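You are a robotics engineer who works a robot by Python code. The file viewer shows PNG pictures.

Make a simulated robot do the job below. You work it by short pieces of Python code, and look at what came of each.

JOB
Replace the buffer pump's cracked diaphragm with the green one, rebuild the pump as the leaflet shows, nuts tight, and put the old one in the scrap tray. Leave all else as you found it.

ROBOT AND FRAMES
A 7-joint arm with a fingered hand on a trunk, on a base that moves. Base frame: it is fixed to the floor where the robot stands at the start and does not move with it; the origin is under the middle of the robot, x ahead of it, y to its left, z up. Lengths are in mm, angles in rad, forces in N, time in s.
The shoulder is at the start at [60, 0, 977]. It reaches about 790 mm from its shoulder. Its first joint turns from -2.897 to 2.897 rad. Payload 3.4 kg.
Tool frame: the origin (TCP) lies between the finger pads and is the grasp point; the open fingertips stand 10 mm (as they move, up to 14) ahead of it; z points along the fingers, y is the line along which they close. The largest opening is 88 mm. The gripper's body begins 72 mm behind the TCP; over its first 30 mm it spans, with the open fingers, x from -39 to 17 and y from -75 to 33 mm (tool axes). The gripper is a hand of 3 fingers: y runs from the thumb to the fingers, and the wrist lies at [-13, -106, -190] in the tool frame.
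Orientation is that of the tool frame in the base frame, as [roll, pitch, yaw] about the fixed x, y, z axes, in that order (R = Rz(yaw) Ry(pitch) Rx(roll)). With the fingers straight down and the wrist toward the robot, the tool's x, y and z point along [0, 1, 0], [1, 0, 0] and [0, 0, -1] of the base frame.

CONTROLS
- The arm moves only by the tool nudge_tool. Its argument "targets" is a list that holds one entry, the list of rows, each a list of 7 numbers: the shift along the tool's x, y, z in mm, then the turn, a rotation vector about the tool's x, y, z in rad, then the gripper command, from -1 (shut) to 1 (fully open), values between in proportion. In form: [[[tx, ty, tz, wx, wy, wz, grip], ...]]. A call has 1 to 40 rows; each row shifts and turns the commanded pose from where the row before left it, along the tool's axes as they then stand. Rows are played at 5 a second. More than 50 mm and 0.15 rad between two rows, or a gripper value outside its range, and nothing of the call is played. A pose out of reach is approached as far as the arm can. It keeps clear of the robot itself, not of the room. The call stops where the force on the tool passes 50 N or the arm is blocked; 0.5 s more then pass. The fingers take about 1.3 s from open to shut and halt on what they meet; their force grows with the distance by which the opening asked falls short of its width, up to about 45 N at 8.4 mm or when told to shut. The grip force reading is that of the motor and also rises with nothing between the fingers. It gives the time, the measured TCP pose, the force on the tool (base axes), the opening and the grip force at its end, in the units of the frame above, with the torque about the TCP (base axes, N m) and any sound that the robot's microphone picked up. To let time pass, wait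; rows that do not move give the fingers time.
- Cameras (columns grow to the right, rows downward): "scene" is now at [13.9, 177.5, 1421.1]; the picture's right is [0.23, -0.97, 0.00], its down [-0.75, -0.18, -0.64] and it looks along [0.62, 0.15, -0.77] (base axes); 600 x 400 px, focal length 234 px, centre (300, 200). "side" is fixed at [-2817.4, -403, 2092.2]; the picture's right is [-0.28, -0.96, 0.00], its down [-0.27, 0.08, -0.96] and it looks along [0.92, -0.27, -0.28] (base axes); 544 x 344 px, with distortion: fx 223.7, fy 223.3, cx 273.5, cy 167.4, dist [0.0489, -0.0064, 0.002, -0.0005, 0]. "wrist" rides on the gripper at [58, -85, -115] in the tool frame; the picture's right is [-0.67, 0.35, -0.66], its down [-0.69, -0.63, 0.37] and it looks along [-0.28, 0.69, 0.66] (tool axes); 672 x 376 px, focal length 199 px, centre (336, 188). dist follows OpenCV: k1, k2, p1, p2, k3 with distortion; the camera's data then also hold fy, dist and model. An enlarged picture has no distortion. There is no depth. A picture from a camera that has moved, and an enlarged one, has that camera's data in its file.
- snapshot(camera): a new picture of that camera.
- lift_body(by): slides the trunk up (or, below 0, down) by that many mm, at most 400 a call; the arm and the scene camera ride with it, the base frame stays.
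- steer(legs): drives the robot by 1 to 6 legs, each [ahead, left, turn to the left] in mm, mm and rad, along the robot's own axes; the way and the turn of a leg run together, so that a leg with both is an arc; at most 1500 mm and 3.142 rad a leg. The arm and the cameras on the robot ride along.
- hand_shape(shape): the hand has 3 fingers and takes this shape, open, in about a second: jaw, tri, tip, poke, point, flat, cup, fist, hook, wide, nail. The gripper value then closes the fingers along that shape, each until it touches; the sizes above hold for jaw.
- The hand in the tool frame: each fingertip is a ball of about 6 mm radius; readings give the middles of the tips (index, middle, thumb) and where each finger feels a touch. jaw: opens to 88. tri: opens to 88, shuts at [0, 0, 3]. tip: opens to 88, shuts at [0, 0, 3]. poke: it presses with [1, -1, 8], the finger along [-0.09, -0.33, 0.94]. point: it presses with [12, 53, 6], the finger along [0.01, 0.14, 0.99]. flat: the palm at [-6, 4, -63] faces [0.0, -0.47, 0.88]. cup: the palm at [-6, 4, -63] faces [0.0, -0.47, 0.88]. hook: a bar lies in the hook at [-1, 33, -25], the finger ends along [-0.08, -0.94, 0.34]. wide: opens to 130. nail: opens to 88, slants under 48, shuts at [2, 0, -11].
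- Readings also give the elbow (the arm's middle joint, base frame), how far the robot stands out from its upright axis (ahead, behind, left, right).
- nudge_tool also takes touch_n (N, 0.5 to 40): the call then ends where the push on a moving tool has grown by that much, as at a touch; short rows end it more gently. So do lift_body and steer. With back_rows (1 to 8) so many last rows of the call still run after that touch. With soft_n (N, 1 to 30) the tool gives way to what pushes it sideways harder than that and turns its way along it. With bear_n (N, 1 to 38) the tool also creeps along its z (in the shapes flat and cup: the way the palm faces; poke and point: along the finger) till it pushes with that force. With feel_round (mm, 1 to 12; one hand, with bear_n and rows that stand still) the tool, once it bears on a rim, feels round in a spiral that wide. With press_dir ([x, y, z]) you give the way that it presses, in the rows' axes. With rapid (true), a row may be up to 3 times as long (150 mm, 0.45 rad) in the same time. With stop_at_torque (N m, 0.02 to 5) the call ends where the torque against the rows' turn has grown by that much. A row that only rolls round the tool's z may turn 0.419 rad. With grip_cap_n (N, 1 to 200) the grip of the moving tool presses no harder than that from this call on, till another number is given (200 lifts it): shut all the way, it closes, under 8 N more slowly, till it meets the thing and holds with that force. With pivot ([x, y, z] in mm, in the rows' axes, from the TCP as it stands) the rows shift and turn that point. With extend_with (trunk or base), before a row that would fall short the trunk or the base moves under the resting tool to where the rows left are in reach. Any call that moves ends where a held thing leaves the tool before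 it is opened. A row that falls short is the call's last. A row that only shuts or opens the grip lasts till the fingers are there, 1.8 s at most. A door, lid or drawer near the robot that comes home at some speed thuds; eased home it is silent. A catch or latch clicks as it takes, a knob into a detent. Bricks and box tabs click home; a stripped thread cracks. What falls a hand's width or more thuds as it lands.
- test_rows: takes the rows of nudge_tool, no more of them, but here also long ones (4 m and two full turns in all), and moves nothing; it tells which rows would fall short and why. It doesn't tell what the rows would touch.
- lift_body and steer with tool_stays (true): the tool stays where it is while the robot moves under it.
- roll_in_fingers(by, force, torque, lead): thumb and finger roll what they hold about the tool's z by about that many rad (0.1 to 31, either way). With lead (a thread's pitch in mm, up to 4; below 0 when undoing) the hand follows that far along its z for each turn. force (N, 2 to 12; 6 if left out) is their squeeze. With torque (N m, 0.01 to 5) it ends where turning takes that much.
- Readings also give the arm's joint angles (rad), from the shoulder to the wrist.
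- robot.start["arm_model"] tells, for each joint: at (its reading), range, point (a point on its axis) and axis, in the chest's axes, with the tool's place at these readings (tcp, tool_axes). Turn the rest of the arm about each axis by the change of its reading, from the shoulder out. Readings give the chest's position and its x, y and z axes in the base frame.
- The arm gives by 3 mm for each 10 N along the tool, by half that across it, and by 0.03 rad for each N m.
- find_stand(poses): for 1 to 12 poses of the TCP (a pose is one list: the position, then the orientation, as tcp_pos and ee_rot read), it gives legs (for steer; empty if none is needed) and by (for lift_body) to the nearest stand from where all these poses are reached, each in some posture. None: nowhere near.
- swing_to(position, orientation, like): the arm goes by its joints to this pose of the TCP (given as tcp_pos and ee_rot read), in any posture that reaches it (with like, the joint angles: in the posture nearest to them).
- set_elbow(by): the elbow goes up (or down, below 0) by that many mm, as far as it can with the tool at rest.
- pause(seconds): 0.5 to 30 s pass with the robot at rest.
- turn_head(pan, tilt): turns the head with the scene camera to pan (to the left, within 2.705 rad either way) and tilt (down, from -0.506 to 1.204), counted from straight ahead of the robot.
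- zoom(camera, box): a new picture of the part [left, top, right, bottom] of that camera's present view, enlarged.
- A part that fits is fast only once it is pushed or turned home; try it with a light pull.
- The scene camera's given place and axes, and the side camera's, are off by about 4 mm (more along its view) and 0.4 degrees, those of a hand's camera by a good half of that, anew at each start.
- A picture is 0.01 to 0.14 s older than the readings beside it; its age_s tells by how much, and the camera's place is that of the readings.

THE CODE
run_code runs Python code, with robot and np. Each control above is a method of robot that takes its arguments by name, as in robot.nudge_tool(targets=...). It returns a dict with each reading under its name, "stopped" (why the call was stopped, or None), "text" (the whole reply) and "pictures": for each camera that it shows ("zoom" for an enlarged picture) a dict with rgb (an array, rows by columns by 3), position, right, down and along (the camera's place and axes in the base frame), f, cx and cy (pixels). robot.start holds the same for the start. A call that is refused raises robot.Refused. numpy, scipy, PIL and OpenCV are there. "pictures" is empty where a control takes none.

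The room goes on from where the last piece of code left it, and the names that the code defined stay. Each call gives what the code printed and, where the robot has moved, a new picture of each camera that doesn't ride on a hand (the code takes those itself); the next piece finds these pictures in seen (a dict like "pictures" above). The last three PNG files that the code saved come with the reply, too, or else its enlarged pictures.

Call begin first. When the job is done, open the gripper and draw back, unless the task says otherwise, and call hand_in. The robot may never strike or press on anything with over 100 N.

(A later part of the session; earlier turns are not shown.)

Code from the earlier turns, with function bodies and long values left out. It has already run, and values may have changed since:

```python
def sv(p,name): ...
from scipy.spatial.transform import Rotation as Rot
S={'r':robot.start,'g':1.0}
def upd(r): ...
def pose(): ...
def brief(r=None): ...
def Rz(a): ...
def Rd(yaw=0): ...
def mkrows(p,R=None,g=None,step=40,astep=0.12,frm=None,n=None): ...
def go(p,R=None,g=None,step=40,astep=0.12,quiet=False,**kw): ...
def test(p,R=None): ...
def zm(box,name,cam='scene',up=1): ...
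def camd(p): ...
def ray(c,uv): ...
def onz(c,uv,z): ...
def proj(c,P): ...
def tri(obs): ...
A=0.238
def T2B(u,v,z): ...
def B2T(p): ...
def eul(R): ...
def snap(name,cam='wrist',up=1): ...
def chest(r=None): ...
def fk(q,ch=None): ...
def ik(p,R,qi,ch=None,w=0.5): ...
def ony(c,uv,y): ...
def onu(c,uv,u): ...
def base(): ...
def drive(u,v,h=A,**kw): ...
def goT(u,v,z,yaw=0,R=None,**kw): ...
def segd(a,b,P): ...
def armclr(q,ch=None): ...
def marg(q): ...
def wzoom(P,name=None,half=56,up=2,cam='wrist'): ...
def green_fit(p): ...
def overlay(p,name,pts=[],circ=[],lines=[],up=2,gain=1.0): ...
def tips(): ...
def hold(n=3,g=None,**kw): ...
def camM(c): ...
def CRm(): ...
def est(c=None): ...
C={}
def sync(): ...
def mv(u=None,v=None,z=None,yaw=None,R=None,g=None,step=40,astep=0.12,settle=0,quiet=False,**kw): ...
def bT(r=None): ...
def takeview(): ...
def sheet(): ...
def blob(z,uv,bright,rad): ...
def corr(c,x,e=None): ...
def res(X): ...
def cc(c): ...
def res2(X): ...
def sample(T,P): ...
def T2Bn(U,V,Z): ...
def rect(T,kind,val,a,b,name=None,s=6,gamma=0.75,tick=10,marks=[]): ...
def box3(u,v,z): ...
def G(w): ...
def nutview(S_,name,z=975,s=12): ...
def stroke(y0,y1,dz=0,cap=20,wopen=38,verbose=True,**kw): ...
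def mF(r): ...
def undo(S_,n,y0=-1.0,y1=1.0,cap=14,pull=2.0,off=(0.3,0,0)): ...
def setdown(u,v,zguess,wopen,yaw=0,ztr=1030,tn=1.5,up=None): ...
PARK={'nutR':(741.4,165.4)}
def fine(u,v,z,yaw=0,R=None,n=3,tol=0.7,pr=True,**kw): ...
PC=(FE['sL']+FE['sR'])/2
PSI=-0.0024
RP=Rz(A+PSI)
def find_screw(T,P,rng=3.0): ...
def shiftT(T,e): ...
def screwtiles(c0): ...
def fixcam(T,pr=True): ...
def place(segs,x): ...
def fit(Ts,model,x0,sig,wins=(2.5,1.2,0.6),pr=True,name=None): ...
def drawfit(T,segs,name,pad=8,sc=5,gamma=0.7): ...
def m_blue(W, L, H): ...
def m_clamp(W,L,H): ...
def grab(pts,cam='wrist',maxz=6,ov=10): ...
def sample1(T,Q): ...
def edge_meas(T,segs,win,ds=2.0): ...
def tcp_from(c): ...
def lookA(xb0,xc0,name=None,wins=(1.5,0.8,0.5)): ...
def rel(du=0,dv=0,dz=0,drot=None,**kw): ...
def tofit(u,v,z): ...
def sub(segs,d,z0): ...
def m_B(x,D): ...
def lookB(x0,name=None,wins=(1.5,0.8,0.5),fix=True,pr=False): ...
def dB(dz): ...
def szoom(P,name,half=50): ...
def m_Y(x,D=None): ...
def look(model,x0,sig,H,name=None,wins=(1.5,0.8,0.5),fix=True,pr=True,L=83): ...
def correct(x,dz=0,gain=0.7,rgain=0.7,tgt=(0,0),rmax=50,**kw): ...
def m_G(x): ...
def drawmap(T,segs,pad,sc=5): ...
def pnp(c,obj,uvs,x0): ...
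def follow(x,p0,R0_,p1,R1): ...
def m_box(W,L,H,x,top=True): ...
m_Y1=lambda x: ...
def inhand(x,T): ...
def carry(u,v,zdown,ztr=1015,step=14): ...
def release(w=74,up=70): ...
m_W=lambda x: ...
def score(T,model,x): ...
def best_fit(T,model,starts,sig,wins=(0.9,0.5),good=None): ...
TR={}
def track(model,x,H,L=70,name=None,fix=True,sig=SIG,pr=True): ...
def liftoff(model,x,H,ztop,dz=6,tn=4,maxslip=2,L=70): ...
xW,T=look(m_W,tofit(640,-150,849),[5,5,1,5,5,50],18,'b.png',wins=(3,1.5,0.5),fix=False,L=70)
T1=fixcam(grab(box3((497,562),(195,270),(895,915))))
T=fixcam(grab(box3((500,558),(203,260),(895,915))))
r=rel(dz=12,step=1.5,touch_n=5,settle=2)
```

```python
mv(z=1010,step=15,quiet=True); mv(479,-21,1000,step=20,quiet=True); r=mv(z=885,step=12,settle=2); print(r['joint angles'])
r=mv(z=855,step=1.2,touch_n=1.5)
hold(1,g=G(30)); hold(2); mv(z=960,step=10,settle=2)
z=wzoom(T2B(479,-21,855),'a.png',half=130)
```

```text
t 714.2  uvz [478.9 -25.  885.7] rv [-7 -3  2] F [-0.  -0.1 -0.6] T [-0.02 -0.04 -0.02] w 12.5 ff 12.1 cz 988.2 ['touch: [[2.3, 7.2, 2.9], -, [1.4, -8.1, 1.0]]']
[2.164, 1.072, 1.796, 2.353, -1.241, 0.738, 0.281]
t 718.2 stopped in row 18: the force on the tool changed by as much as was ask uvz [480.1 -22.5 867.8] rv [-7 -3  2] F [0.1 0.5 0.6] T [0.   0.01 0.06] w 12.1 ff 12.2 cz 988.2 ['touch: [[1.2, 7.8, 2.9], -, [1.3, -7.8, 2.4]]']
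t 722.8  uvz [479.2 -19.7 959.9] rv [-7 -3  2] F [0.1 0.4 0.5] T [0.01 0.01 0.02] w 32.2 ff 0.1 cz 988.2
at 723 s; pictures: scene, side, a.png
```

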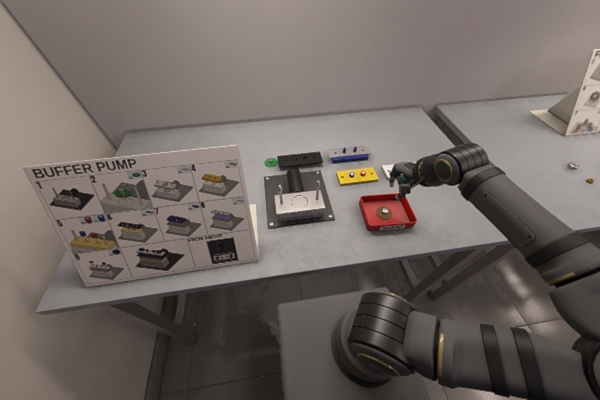

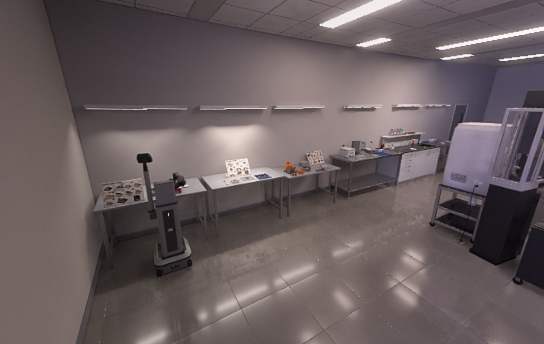

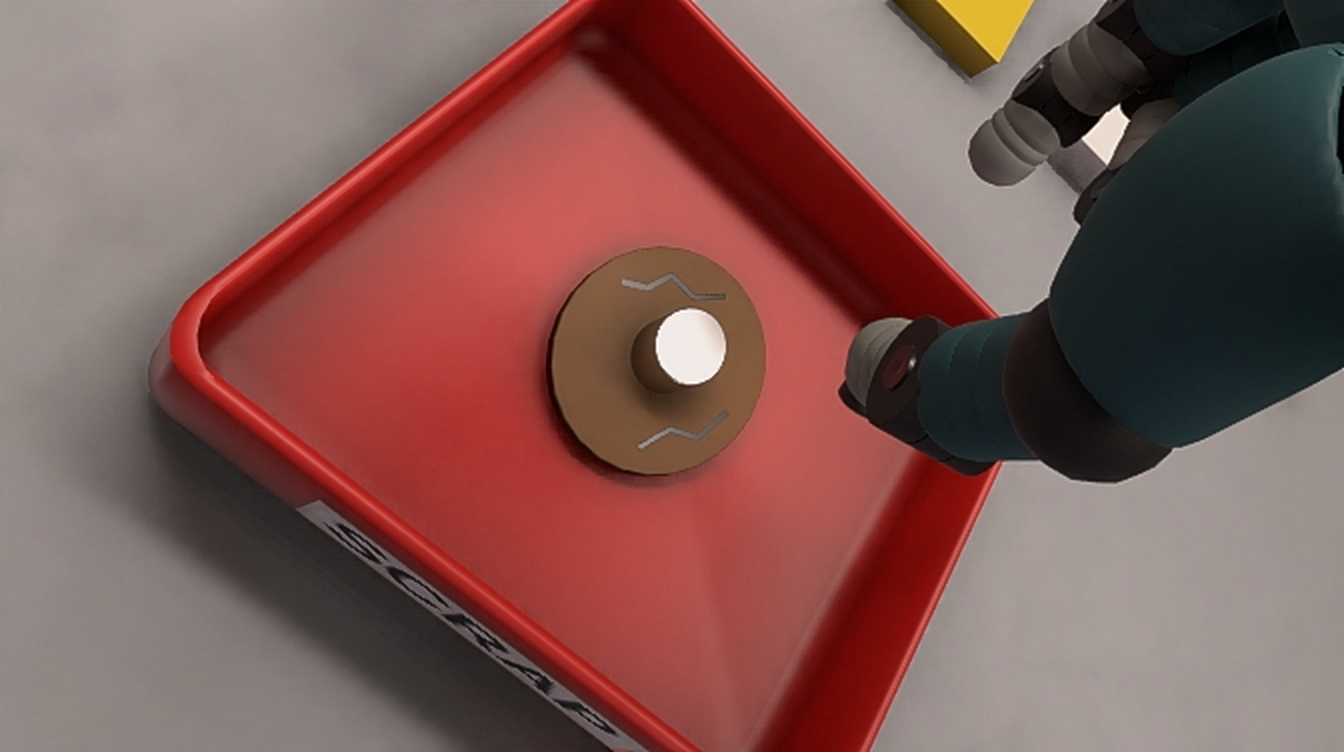

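```python
mv(z=1020,quiet=True); mv(545,215,1020,settle=2,quiet=True); sync()
T1=fixcam(grab(box3((497,562),(195,270),(895,905)))); rect(T1,'top',899.4,(190,275),(490,570),'b.png',s=8,gamma=0.9,marks=[(529.07,231.6,25)])
mv(740,270,1020,yaw=0.15,quiet=True); mv(760,301,930,yaw=0.15,step=20,settle=2,touch_n=6); print(armclr(S['r']['joint angles']),S['r']['joint angles'])
T=grab(box3((735,785),(277,327),(850,866)))
rect(T,'top',852.3,(265,340),(725,795),'a.png',s=10,marks=[(760,301,24)])
```

```text
fix [('FL', 116), ('FR', 127), ('BL', 87), ('BR', 81)] e [ 0.07 -0.56  0.08] [-0.8 -0.5 -1.1] res 0.3
t 732.1  uvz [761.2 300.5 927.9] rv [  3   5 147] F [0.1 0.3 0.2] T [ 0.02 -0.04  0.  ] w 32.2 ff 0.1 cz 988.2 
([132, 147], array([ 384.,  123., 1130.])) [0.204, 0.918, 0.92, 1.052, -1.007, 0.878, 0.55]
at 732 s; pictures: scene, side, b.png, a.png
```

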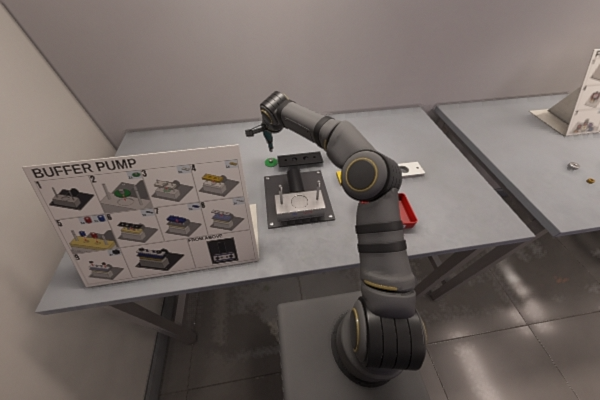

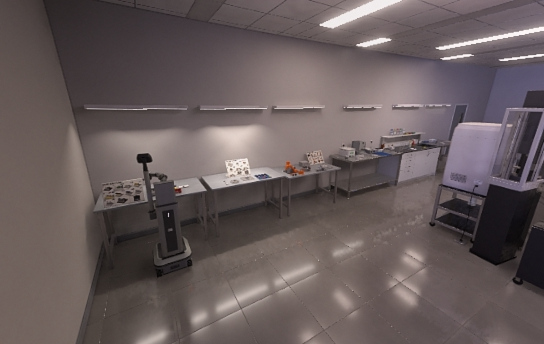

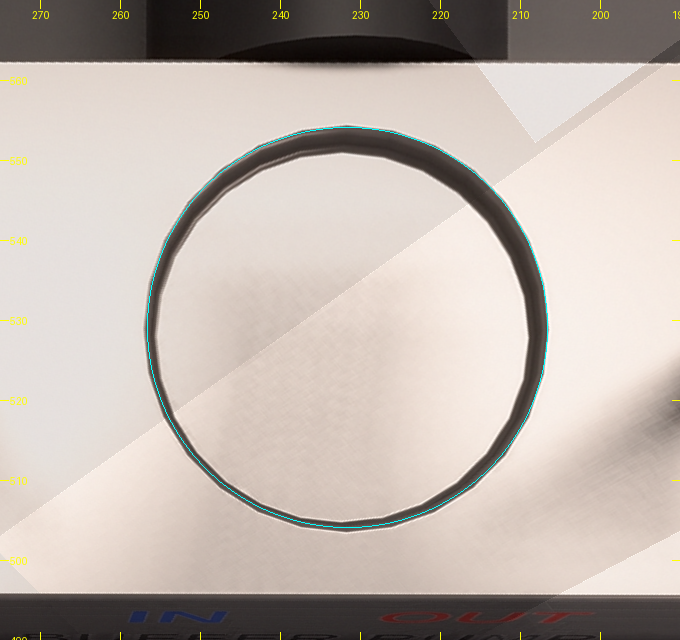

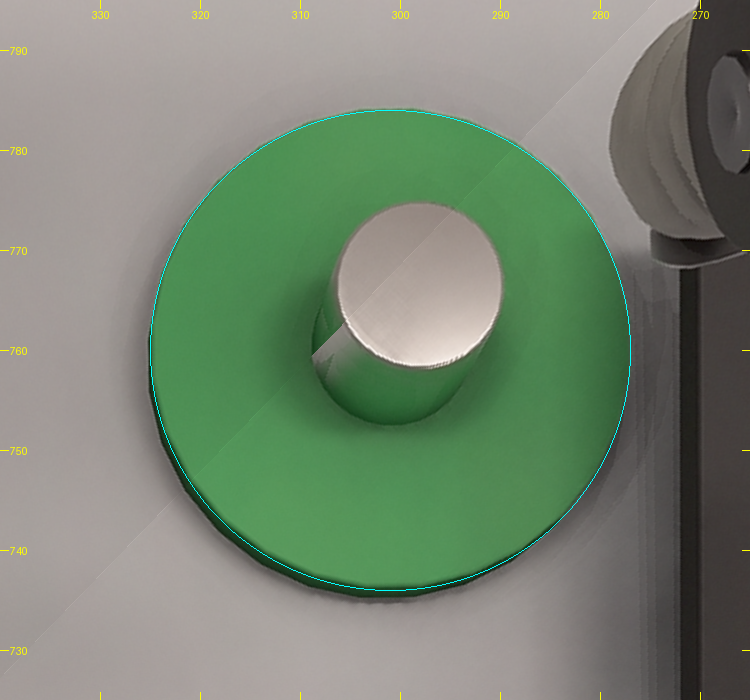

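```python
mv(z=880,step=10,touch_n=5,quiet=True); fine(760.6,299.6,873,yaw=0.15); print(armclr(S['r']['joint angles']))
r=mv(z=858,step=1,touch_n=1.5); rel(dz=1.0,quiet=True)
hold(1,g=G(19)); hold(1,g=-1,grip_cap_n=14); hold(3); bT()
rel(dz=20,step=4,quiet=True); mv(z=1015,step=15,quiet=True); mv(529,230.3,1015,yaw=0,step=18,quiet=True); mv(z=930,step=10,touch_n=3,quiet=True); fine(528.6,230.6,922)
def circ_segs(cx,cy,z,r,a0,a1,n):
    t=np.radians(np.linspace(a0,a1,n+1)); P=np.c_[cx+r*np.cos(t),cy+r*np.sin(t),z+0*t]; return [(P[i],P[i+1]) for i in range(n)]
def m_D(x):   # origin: centre of the disc's bottom; angles from +u toward +v
    return place(circ_segs(0,0,3,23.9,-20,60,10)+circ_segs(0,0,3,23.9,90,200,14)+circ_segs(0,0,0,23.9,90,200,14)+circ_segs(0,0,15,7.7,-60,170,10),x)
T=fixcam(grab(box3((500,558),(203,260),(895,925))))
p,R=tcp_from(T[0]); x0=np.r_[RP.T@(p+R@[1.5,-0.3,13.5]-PC),0,0,0]
xD=fit([T],m_D,x0,[2,2,2,50,50,0.01],wins=(1.0,0.6,0.4),pr=False); print(xD,B2T(p)); drawfit(T,m_D(xD),'a.png',pad=15,sc=10)
```

```text
fine [761.58 299.03 873.23] rv [ 2. -2.  2.]
([140, 110], array([ 390.,  121., 1120.]))
t 740.3 stopped in row 12: the force on the tool changed by as much as was ask uvz [762.6 302.3 864.1] rv [  1  -3 151] F [ 0.3 -0.1 -0.7] T [-0.03 -0.   -0.02] w 31.6 ff 0.1 cz 988.2 
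t 744.9  uvz [763.2 299.6 864.8] rv [  1  -4 151] F [ 0.1 -0.1  0.5] T [ 0.02 -0.    0.02] w 7.0 ff 6.0 cz 988.2 ['touch: [[2.0, 6.7, 4.1], -, [4.2, -8.4, 3.1]]']
fine [529.53 231.33 920.58] rv [ 2. -5. -3.]
fix [('FL', 121), ('FR', 142), ('BL', 73)] e [ 0.03 -0.43  0.67] [-0.6 -0.3 -0.8] res 0.2
[ -1.49   2.99 909.56  42.18  59.65  -0.  ] [530.02 230.85 920.91]
at 760 s; pictures: scene, side, a.png
```

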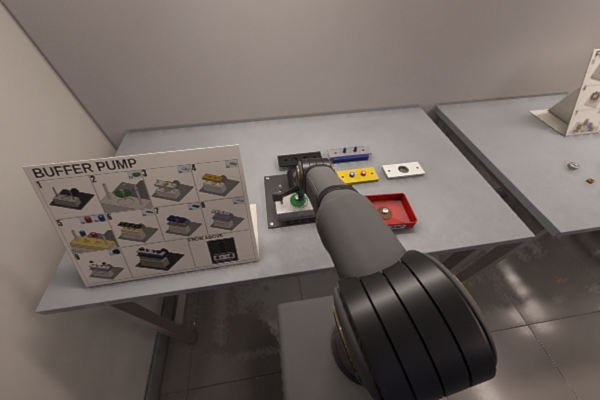

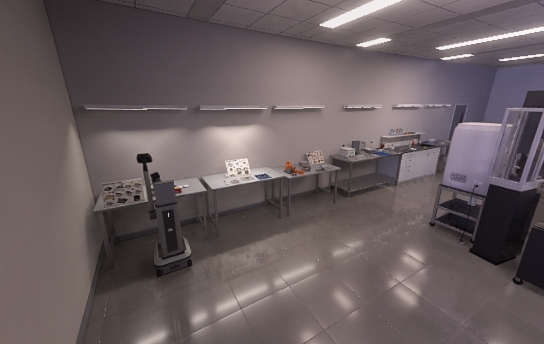

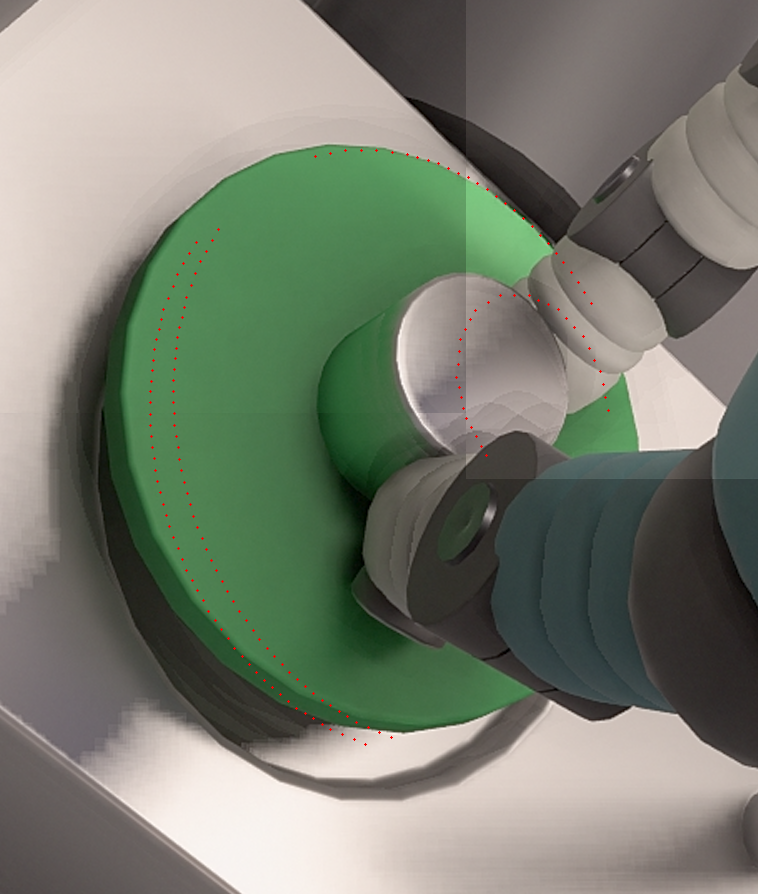

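```python
bT(); print(S['r']['joint angles'])
T=fixcam(grab(box3((500,560),(203,268),(895,925))),pr=False)
p,R=tcp_from(T[0]); SD=[2,2,2,60,60,0.01]
st=[np.r_[RP.T@(p+R@[dx,dy,dz]-PC),tx,0,0] for dx in (4,5.5,7) for dy in (-1.5,0) for dz in (13,15) for tx in (-40,0,40)]
s_,xD,cnt=best_fit(T,m_D,st,SD,wins=(1.0,0.5)); print(s_,xD,R.T@(PC+RP@xD[:3]-p)); drawfit(T,m_D(xD),'a.png',pad=15,sc=10)
```

```text
t 760.4  uvz [528.6 231.1 921.3] rv [ 3 -6 -4] F [-0.1  0.2  0.2] T [-0.02 -0.01  0.02] w 7.1 ff 6.2 cz 987.2 ['touch: [[2.7, 6.0, 4.1], -, [3.3, -7.9, 2.7]]']
[0.838, -0.34, 1.016, 2.307, 0.37, 0.393, -0.047]
43.0 [ -0.1    4.24 906.59 -89.09  -1.39  -0.  ] [ 5.   -1.13 14.32]
at 760 s; pictures: a.png
```

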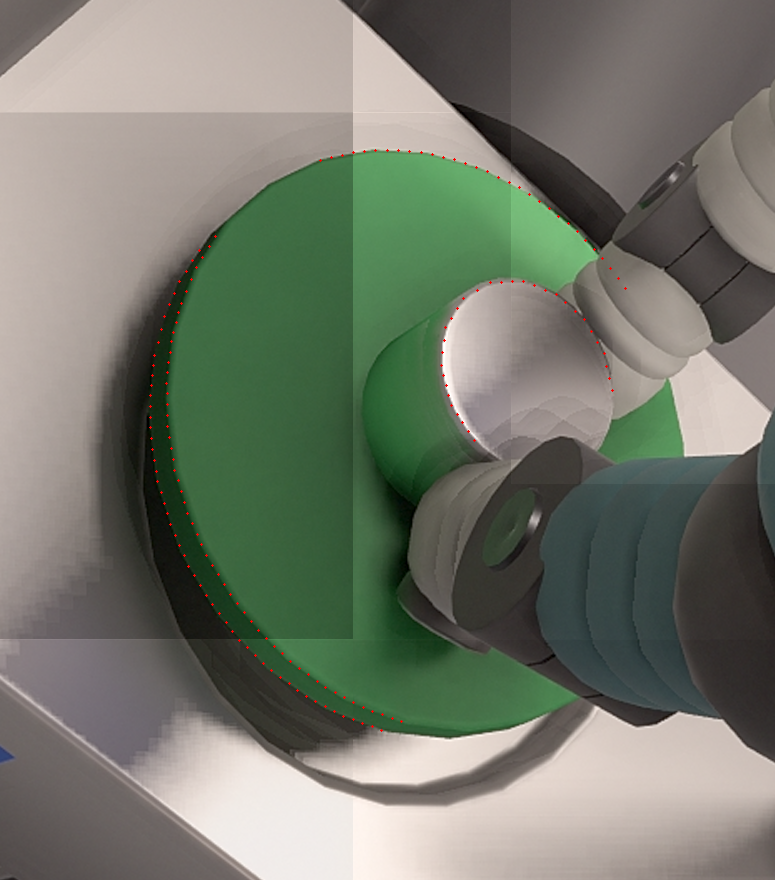

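```python
def trackD(x,name=None):
    T=fixcam(grab(box3((500,560),(203,266),(895,x[2]+16))),pr=False)
    p,R=tcp_from(T[0]); xg=follow(x,*TR['tcp'],p,R); st=[]
    for t in (0,-30,30,-70,70):
        for dz in (0,1,-1):
            y=xg.copy(); y[3]+=t; y[2]+=dz; y[5]=0; st.append(y)
    s_,x,cnt=best_fit(T,m_D,st,SD,wins=(0.9,0.5),good=41); TR['tcp']=(p,R)
    print('  D',x.round(2),'hand',(R.T@(PC+RP@x[:3]-p)).round(1),'sc',round(s_,1))
    if name: drawfit(T,m_D(x),name,pad=15,sc=10)
    return x,T
TR['tcp']=(p,R)
r,_=correct(xD,gain=1,rgain=0.95,rmax=90,settle=2,step=2); xD,T=trackD(xD)
r,_=correct(xD,dz=902.5-xD[2],gain=0.8,rgain=0.8,settle=2,step=1.5,touch_n=2); xD,T=trackD(xD)
r,_=correct(xD,dz=901-xD[2],gain=0.8,rgain=0.0,settle=2,step=1.5,touch_n=2); xD,T=trackD(xD,'a.png')
```

```text
t 761.9 stopped in row 6: the held thing left the tool; the commanded pose is  uvz [529.6 226.5 921.6] rv [51 -2 -5] F [ 0.5 -0.6  0.8] T [-0.01  0.02 -0.02] w 0.0 ff 4.1 cz 987.2 
  D [  0.18   0.81 907.26  74.66  -1.33   0.  ] hand [ 5.5 -1.1 14.4] sc 10.0
t 763.5  uvz [529.3 226.4 918.1] rv [ 0 -2 -4] F [0.  0.1 0. ] T [ 0.03 -0.03 -0.01] w 0.0 ff 14.2 cz 987.2 
  D [  0.13   1.31 905.01 206.86 -33.18  -0.  ] hand [ 6.4 -1.1 12.5] sc 14.0
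t 766.7  uvz [527.8 225.4 913.6] rv [ 0 -2 -4] F [ 0.   0.3 -0.1] T [0.01 0.02 0.  ] w 0.0 ff 13.9 cz 987.2 
  D [ -0.94   1.35 898.82 300.23 -31.82   0.  ] hand [ 6.8 -1.1 14.5] sc 14.0
at 769 s; pictures: scene, side, a.png
```

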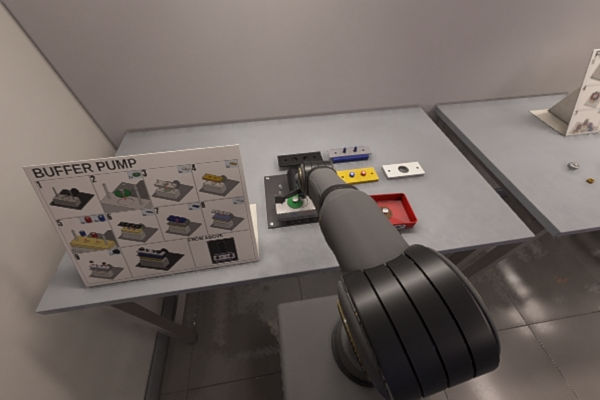

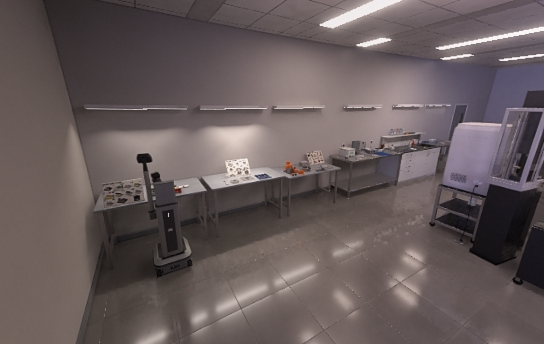

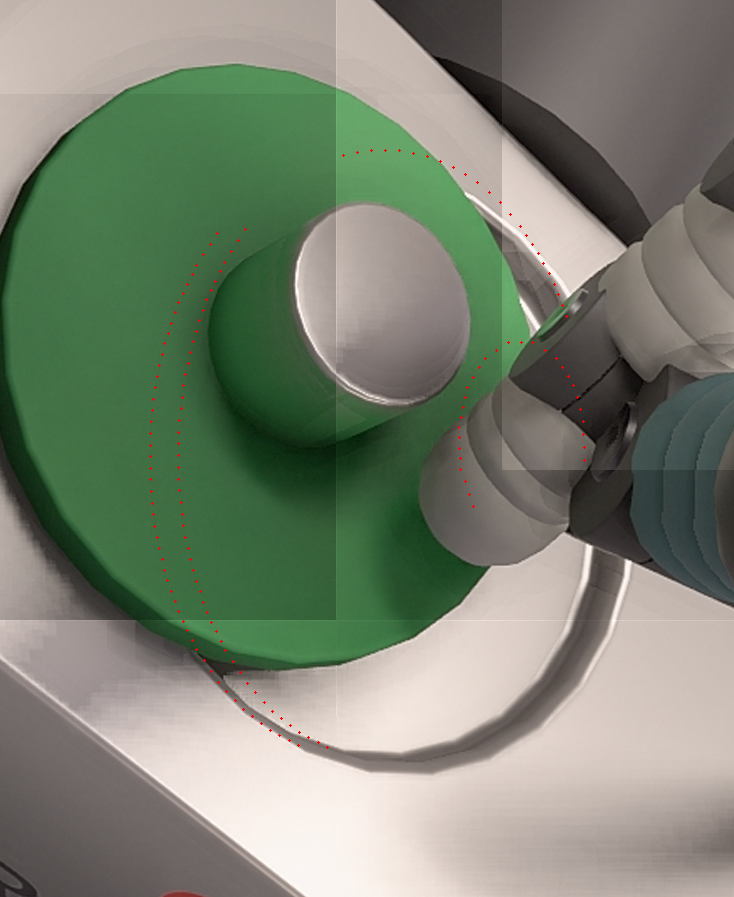

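```python
sync(); rel(dz=25,step=5,quiet=True); hold(1,g=G(30)); mv(z=1030,step=20,quiet=True); mv(560,200,1040,yaw=0,settle=1,quiet=True)
p,R=pose(); qa=np.array(S['r']['joint angles']); qt,e=ik(p,R,np.array([1.65,0.6,2.1,1.99,-0.87,1.06,0.86]),w=1); print(qa,qt,e)
for s in np.linspace(0,1,5):
    q=qa+(qt-qa)*s; print(B2T(fk(q)[0]).round(),armclr(q))
```

```text
[ 0.84 -0.31  0.81  1.94  0.3   0.79 -0.12] [ 1.57  0.57  2.1   1.94 -0.91  1.01  0.76] 0.0012447625343999667
[ 560.  197. 1041.] ([165, 70], array([ 142.,  201., 1242.]))
[546. 198. 971.] ([163, 14], array([ 184.,  166., 1248.]))
[536. 205. 947.] ([156, 9], array([ 208.,  118., 1245.]))
[543. 209. 970.] ([153, 13], array([ 210.,   66., 1234.]))
[ 560.  197. 1041.] ([165, 69], array([ 192.,   15., 1215.]))
at 776 s; pictures: scene, side
```

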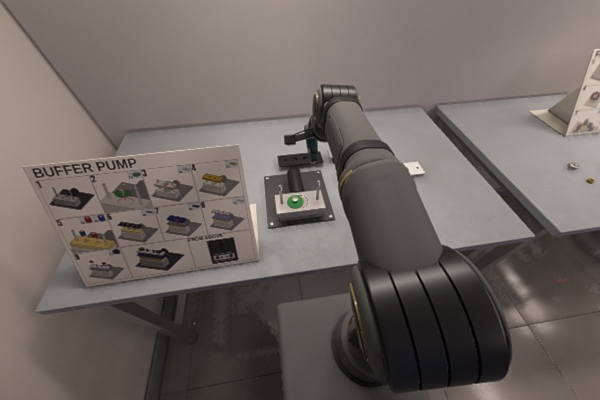

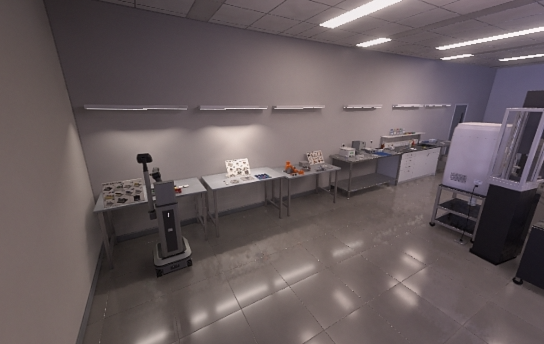

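```python
def elbow_right():
    mv(z=1080,quiet=True); mv(560,80,1130,yaw=0,settle=1,quiet=True)
    p,R=pose(); qa=np.array(S['r']['joint angles']); qt,e=ik(p,R,np.array([1.75,0.7,2.0,1.8,-0.85,1.2,0.6]),w=1)
    zs=[fk(qa+(qt-qa)*s)[0][2] for s in np.linspace(0,1,9)]; print(qa,qt,min(zs))
    assert min(zs)>1010
    r=upd(robot.swing_to(position=list(map(float,p)),orientation=eul(R),like=list(map(float,qt)))); print(r['joint angles']); hold(2); sync()
elbow_right()
mv(529,243,1030,yaw=0,quiet=True); fine(529,243,965); print(S['r']['joint angles'])
T=fixcam(grab(box3((497,562),(200,275),(895,915))))
st=[np.array([dx,dy,899.0,tx,0,0]) for dx in (-2,0,2) for dy in (11,13,15,17) for tx in (0,40)]
s_,xD,cnt=best_fit(T,m_D,st,SD,wins=(1.2,0.5)); print(s_,xD); drawfit(T,m_D(xD),'a.png',pad=25,sc=10)
```

```text
[ 0.87 -0.17  0.52  1.59  0.32  1.09 -0.39] [ 1.66  0.71  2.12  1.59 -0.84  1.28  0.35] 1026.8950431272851
[1.674, 0.695, 2.11, 1.593, -0.824, 1.274, 0.332]
fine [528.08 241.87 964.82] rv [ 1.  0. -2.]
[1.686, 0.431, 2.189, 2.206, -0.942, 0.777, 1.007]
fix [('FL', 132), ('FR', 137), ('BL', 75)] e [ 2.03 -0.03  0.68] [-0.6 -0.2 -0.7] res 0.5
45.0 [ -2.06  12.98 900.03  -2.69   6.12  -0.  ]
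at 787 s; pictures: scene, side, a.png
```

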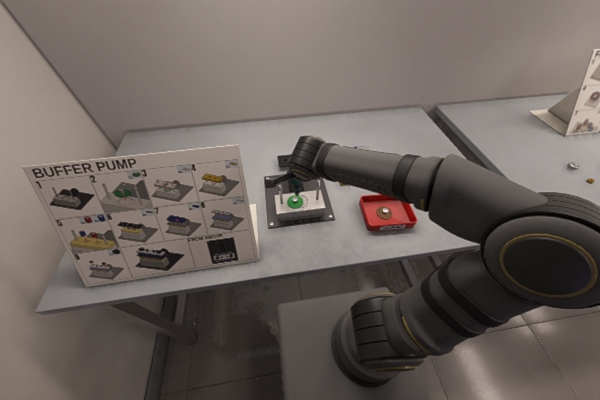

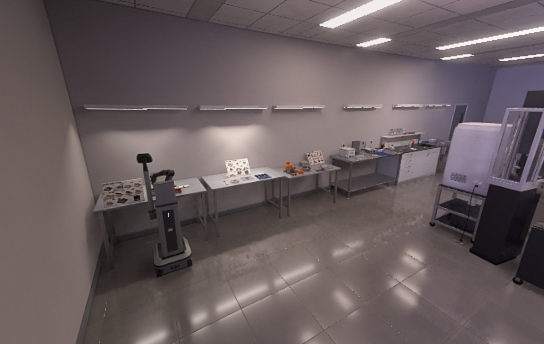

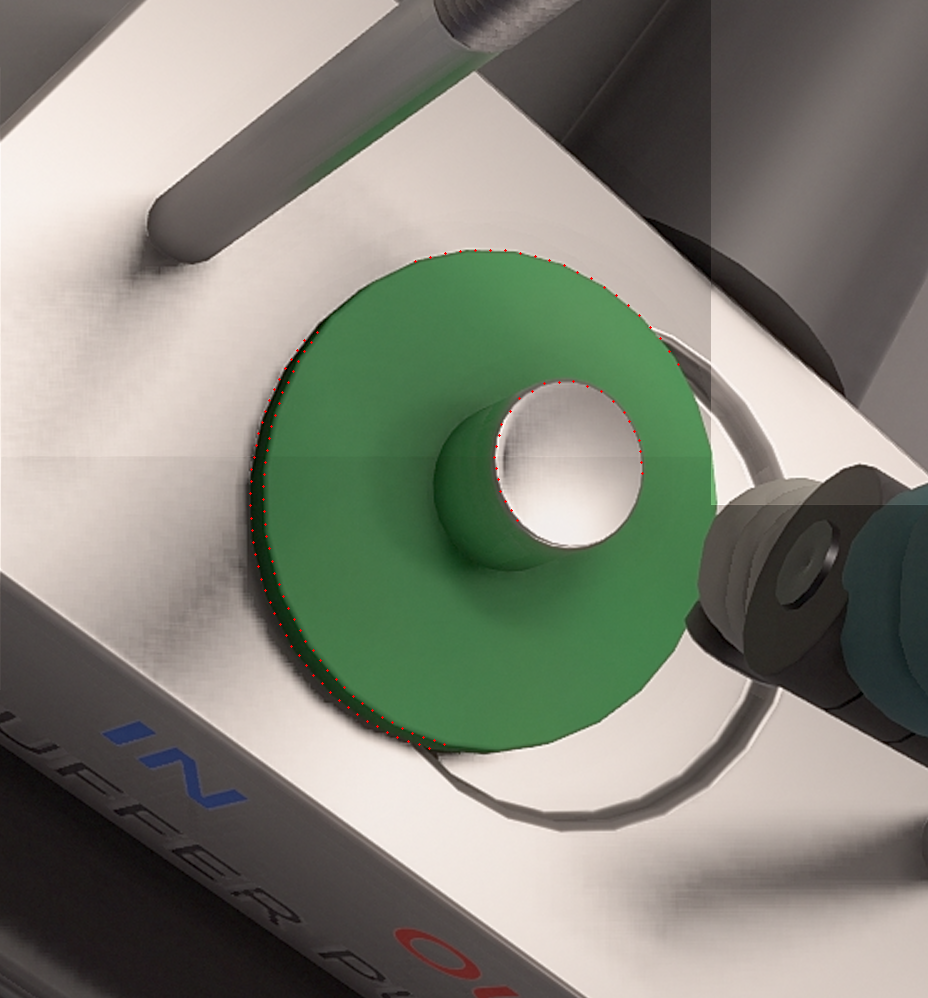

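```python
def tcp_fix():
    c=cc(robot.snapshot(camera='wrist')['pictures']['wrist']); T=fixcam([c],pr=False); return tcp_from(T[0])
def finec(u,v,z,R=None,tol=0.45,n=4,**kw):
    Rt=C['R'] if R is None else R; t=np.array([u,v,z],float)
    for i in range(n+1):
        pe,Re=tcp_fix(); e=t-B2T(pe)
        if (np.abs(e[:2]).max()<tol and abs(e[2])<0.8) or i==n: break
        r=rel(*(e*(0.75 if np.abs(e).max()<3 else 1)),settle=2,quiet=True,**kw)
        if r['stopped']: print(r['stopped']); break
    print('finec',B2T(pe).round(2),i)
d=B2T(PC+RP@xD[:3]); print(d)
mv(d[0]-0.5,d[1]-0.5,925,step=8,touch_n=3,settle=2,quiet=True)
finec(d[0]+0.5,d[1]-0.5,914.3,step=2,touch_n=2.5)
hold(1,g=G(19)); hold(1,g=-1,grip_cap_n=10); hold(3); bT()
TR['tcp']=tcp_fix(); xD,T=trackD(xD,'a.png')
```

```text
[527.03 244.6  900.03]
finec [527.35 244.47 913.94] 1
t 793.7  uvz [526.5 244.9 914.9] rv [ 0  0 -4] F [0.  0.2 0. ] T [0.01 0.01 0.04] w 11.0 ff 10.3 cz 987.4 ['touch: [[0.7, 7.9, 4.3], -, [-1.1, -8.0, 1.1]]']
  D [ -2.22  12.95 900.42 -10.74  13.39   0.  ] hand [ 0.1 -0.4 13.6] sc 42.0
at 794 s; pictures: scene, side, a.png
```

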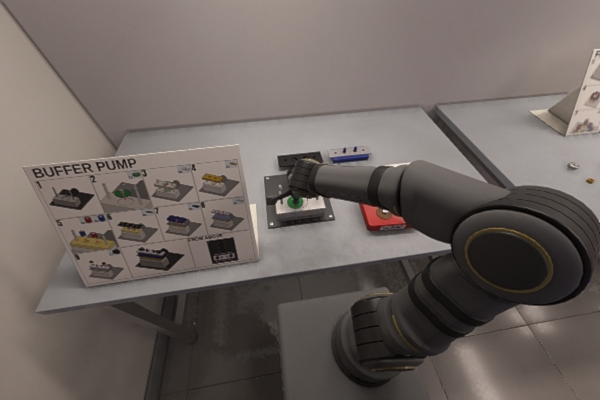

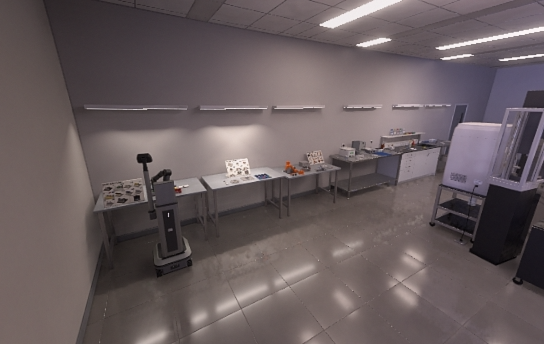

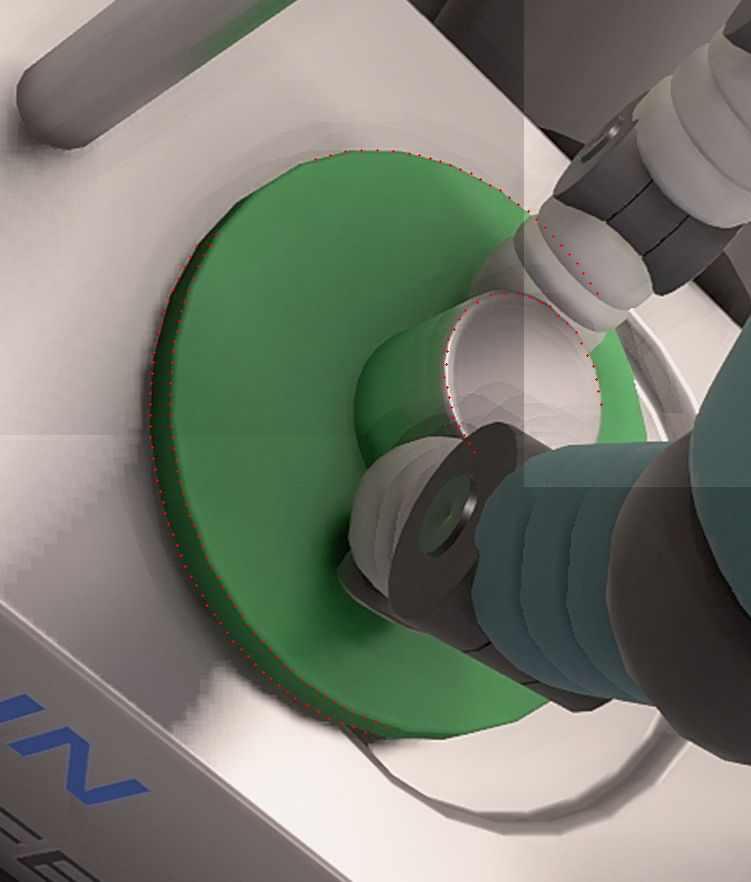

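```python
def chk(r):
    if r['stopped'] and 'left the tool' in r['stopped']: raise RuntimeError('lost it')
    return r
chk(rel(dz=3.5,step=2,quiet=True)); chk(rel(2.2,-12.9,0,step=3,settle=2)); xD,T=trackD(xD)
for k in range(3):
    if np.hypot(*xD[:2])<0.45: break
    r,_=correct(xD,dz=(901.5-xD[2])*0.7,gain=0.8,rgain=0.0,settle=2,step=1.5); chk(r); xD,T=trackD(xD)
r=chk(rel(dz=-8,step=0.8,touch_n=1.5)); xD,T=trackD(xD,'a.png')
```

```text
t 796.0  uvz [528.9 231.5 918.5] rv [ 0  0 -3] F [-0.  -0.2  0. ] T [-0.01 -0.01 -0.03] w 11.0 ff 10.5 cz 987.4 ['touch: [[0.3, 7.6, 3.3], -, [1.1, -8.3, 1.4]]']
  D [  0.29   0.76 903.53  -8.16  24.5    0.  ] hand [ 0.7 -0.2 13.7] sc 44.0
t 796.8  uvz [528.1 231.2 916.1] rv [ 0  0 -3] F [-0.1 -0.1  0. ] T [-0.01  0.   -0.01] w 11.0 ff 10.0 cz 987.4 ['touch: [[0.8, 7.9, 2.7], -, [0.9, -8.0, 2.4]]']
  D [ -0.49   0.11 902.02  -8.49  23.58   0.  ] hand [ 0.7 -0.2 13.7] sc 44.0
t 797.5  uvz [528.1 231.2 916.1] rv [ 0  0 -4] F [-0.1  0.3 -0.6] T [-0.02  0.03  0.  ] w 9.5 ff 10.2 cz 987.4 ['touch: [[1.6, 7.6, 3.0], -, [0.7, -8.0, 2.6]]']
  D [ -0.32  -0.01 901.72  -4.85   8.11   0.  ] hand [ 0.6 -0.1 14. ] sc 43.0
t 800.0 stopped in row 10: the force on the tool changed by as much as was ask uvz [528.7 230.3 909.9] rv [ 0  0 -4] F [-0.3 -0.1  0.6] T [-0.   -0.02  0.  ] w 9.4 ff 9.9 cz 987.4 ['touch: [[0.9, 7.3, 4.9], -, [-0.2, -8.1, 2.7]]']
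  D [  0.18  -0.7  896.08 -24.27  -5.33   0.  ] hand [ 0.3  0.1 14. ] sc 34.0
at 800 s; pictures: scene, side, a.png
```

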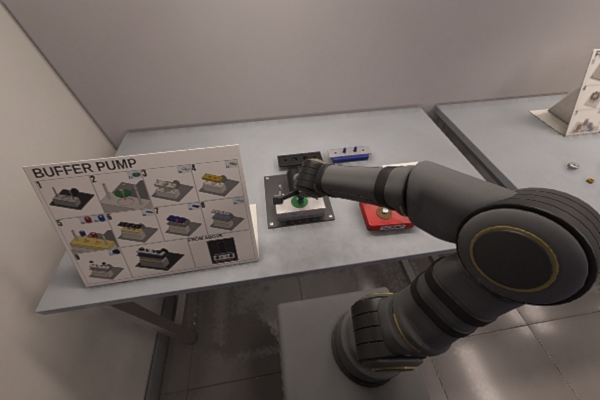

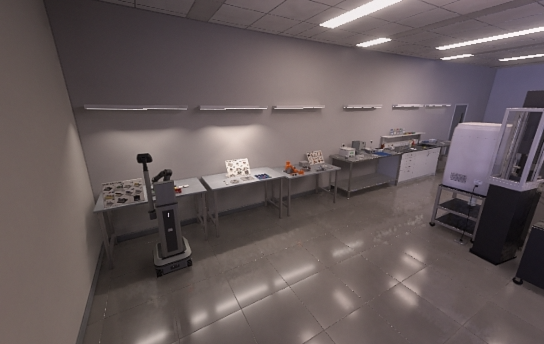

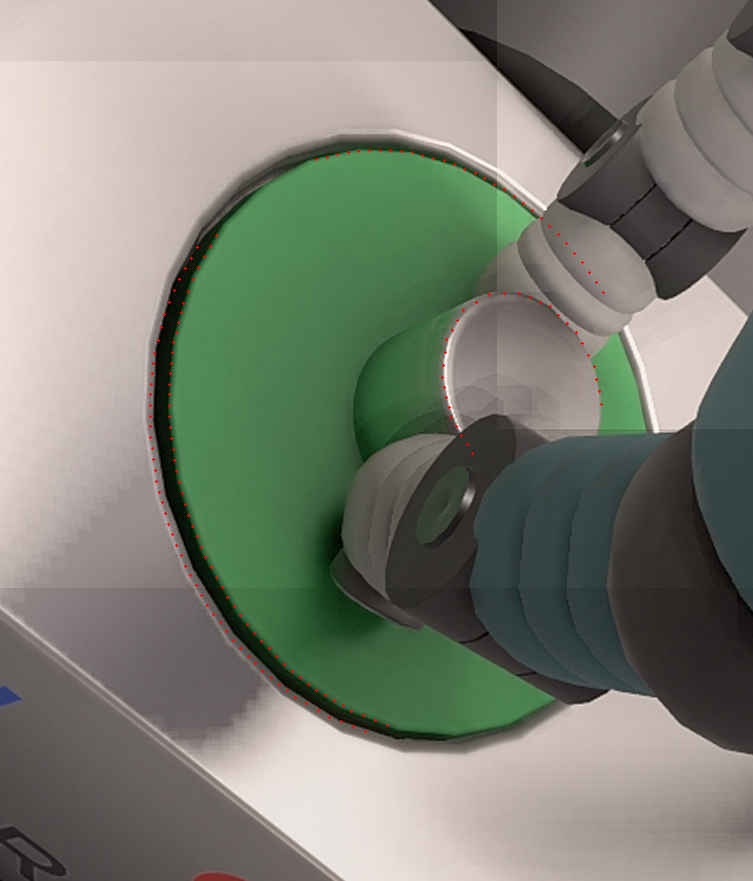

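```python
rel(dz=0.5,quiet=True); hold(2,g=-1,grip_cap_n=3); hold(1,g=G(26)); hold(2); mv(z=985,step=8,settle=2); sync()
mv(529,230.5,985,yaw=0,settle=2,quiet=True)
T1=fixcam(grab(box3((497,562),(195,270),(895,915))))
rect(T1,'top',899.4,(190,275),(490,570),'a.png',s=11,gamma=0.7,marks=[(529.07,231.6,24)])
```

```text
t 806.2  uvz [527.9 230.  984.1] rv [ 0  0 -4] F [ 0.2 -0.2  0.2] T [-0.01  0.02 -0.01] w 27.1 ff 0.0 cz 987.4 
fix [('FL', 135), ('FR', 137), ('BL', 76), ('BR', 81)] e [ 0.78 -2.01 -0.66] [-1.4  0.6  0.3] res 0.4
at 807 s; pictures: scene, side, a.png
```

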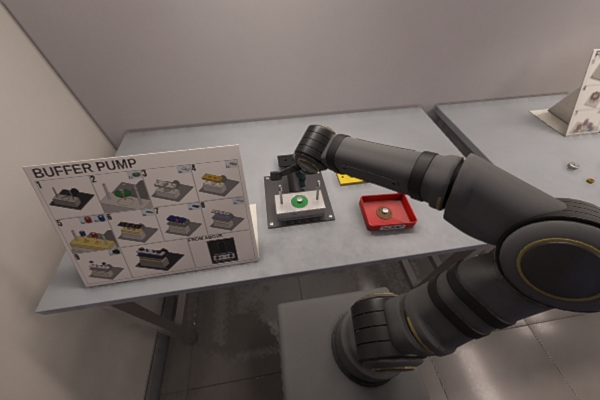

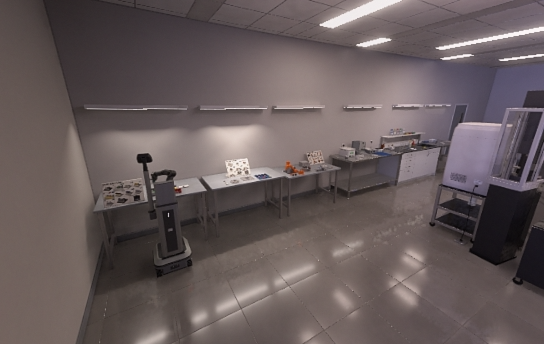

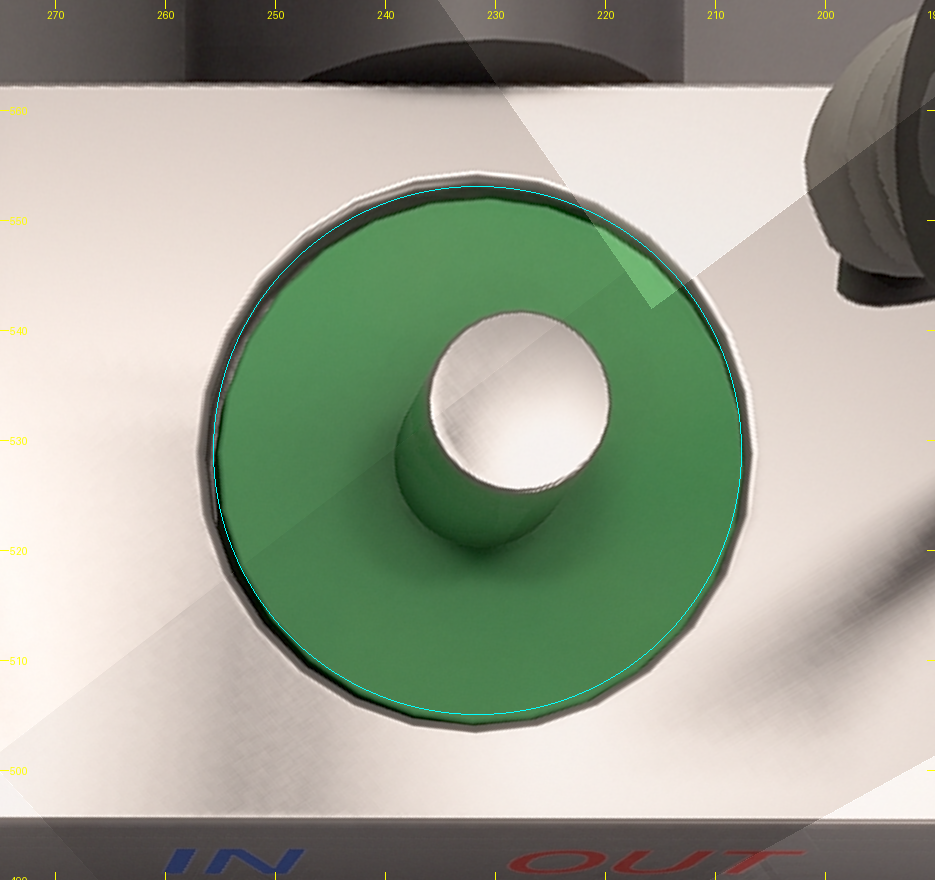

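```python
def pick(model,x,H,hz,cap,hx=0.0,hy=-0.8,L=70,wopen=72,ztr=1020,sigz=1.0,name='a.png'):
    """hz: height of the TCP over the thing's bottom"""
    d=B2T(PC+RP@x[:3]); yaw=PSI+x[5]/1000
    if B2T(C['p'])[2]<ztr: mv(z=ztr,quiet=True)
    mv(d[0],d[1],ztr,yaw=yaw,quiet=True)
    if S['r']['shape']!='jaw': upd(robot.hand_shape(shape='jaw'))
    hold(1,g=G(wopen)); mv(z=d[2]+hz+28,step=25,settle=1,quiet=True); fine(d[0],d[1],d[2]+hz+22,yaw=yaw,pr=False)
    first=True
    for k in range(5):
        cen=B2T(PC+RP@x[:3]); T=grab(box3((cen[0]-32,cen[0]+32),(cen[1]-L,cen[1]+L),(x[2],x[2]+H)))
        st=[x+np.array([a,b,c,0,0,0]) for a,b,c in [(0,0,0),(1.2,0,0),(-1.2,0,0),(0,1.2,0),(0,-1.2,0),(0,0,1.2),(0,0,-1.2),(1.2,1.2,0),(-1.2,-1.2,0),(1.2,-1.2,0),(-1.2,1.2,0)]]
        s_,x,cnt=best_fit(T,model,st,[3,3,sigz,4,4,20],wins=(1.3,0.7,0.5),good=TR.get('good'))
        p,R=tcp_from(T[0]); h=R.T@(PC+RP@x[:3]-p); e=B2T(R@(h-[hx,hy,hz]))
        ry=Rot.from_matrix(Rd(A+PSI+x[5]/1000)@R.T).as_rotvec(); print('  hand',h.round(2),'rot',(B2T(ry)*1000).round(),'sc %.1f'%s_,cnt)
        if not first and np.abs(e[:2]).max()<0.55 and abs(e[2])<0.7: break
        if k==4: break
        r=rel(*(e*(1 if first else 0.75)),drot=B2T(ry)*1000*(0.8 if np.abs(ry).max()>0.004 else 0),step=2.5,touch_n=2.5,settle=2,quiet=True); first=False
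        if r['stopped']: bT(r)
    hold(1,g=G(61)); hold(1,g=-1,grip_cap_n=cap); hold(3); bT()
    TR['tcp']=(p,R); chk(rel(dz=10,step=2,settle=2))
    x,T=track(model,x,H,L=L,name=name,fix=False); return x,T
TR['good']=33.5
xW,T=pick(m_W,PARK['W'],18,13.0,25)
```

```text
hand [ 0.93  1.41 33.7 ] rot [ 6. -1.  5.] sc 34.5 [48 27 11 48  6  6 52]
  hand [ 0.34 -0.69 12.  ] rot [-5. -1.  5.] sc 35.4 [42 27 18 53  6  6 53]
  hand [-0.32 -0.64 12.63] rot [-4.  1. -4.] sc 35.5 [42 27 19 53  6  6 53]
t 823.5  uvz [ 640.3 -149.   862.1] rv [ 4 -1 -1] F [-0.1 -0.4  0.2] T [-0.02 -0.01 -0.01] w 46.4 ff 25.3 cz 986.5 ['touch: [[4.9, 30.1, 3.3], [-10.1, 30.3, 4.0], [-0.1, -27.7, 2.3]]']
t 825.0  uvz [ 639.5 -147.9  872.2] rv [ 4 -1 -1] F [-0.5 -0.1 -1.2] T [-0.01 -0.01 -0.04] w 46.4 ff 25.2 cz 986.5 ['touch: [[5.4, 30.8, 2.7], [-9.9, 30.0, 3.0], [-0.3, -28.1, 2.4]]']
  x [ 112.02 -379.73  858.32   -9.45   -0.48   -8.29] hand [-0.6  0.7 12.9] sc 35.0 [40 27 19 51  5  6 53]
at 825 s; pictures: scene, side, a.png
```

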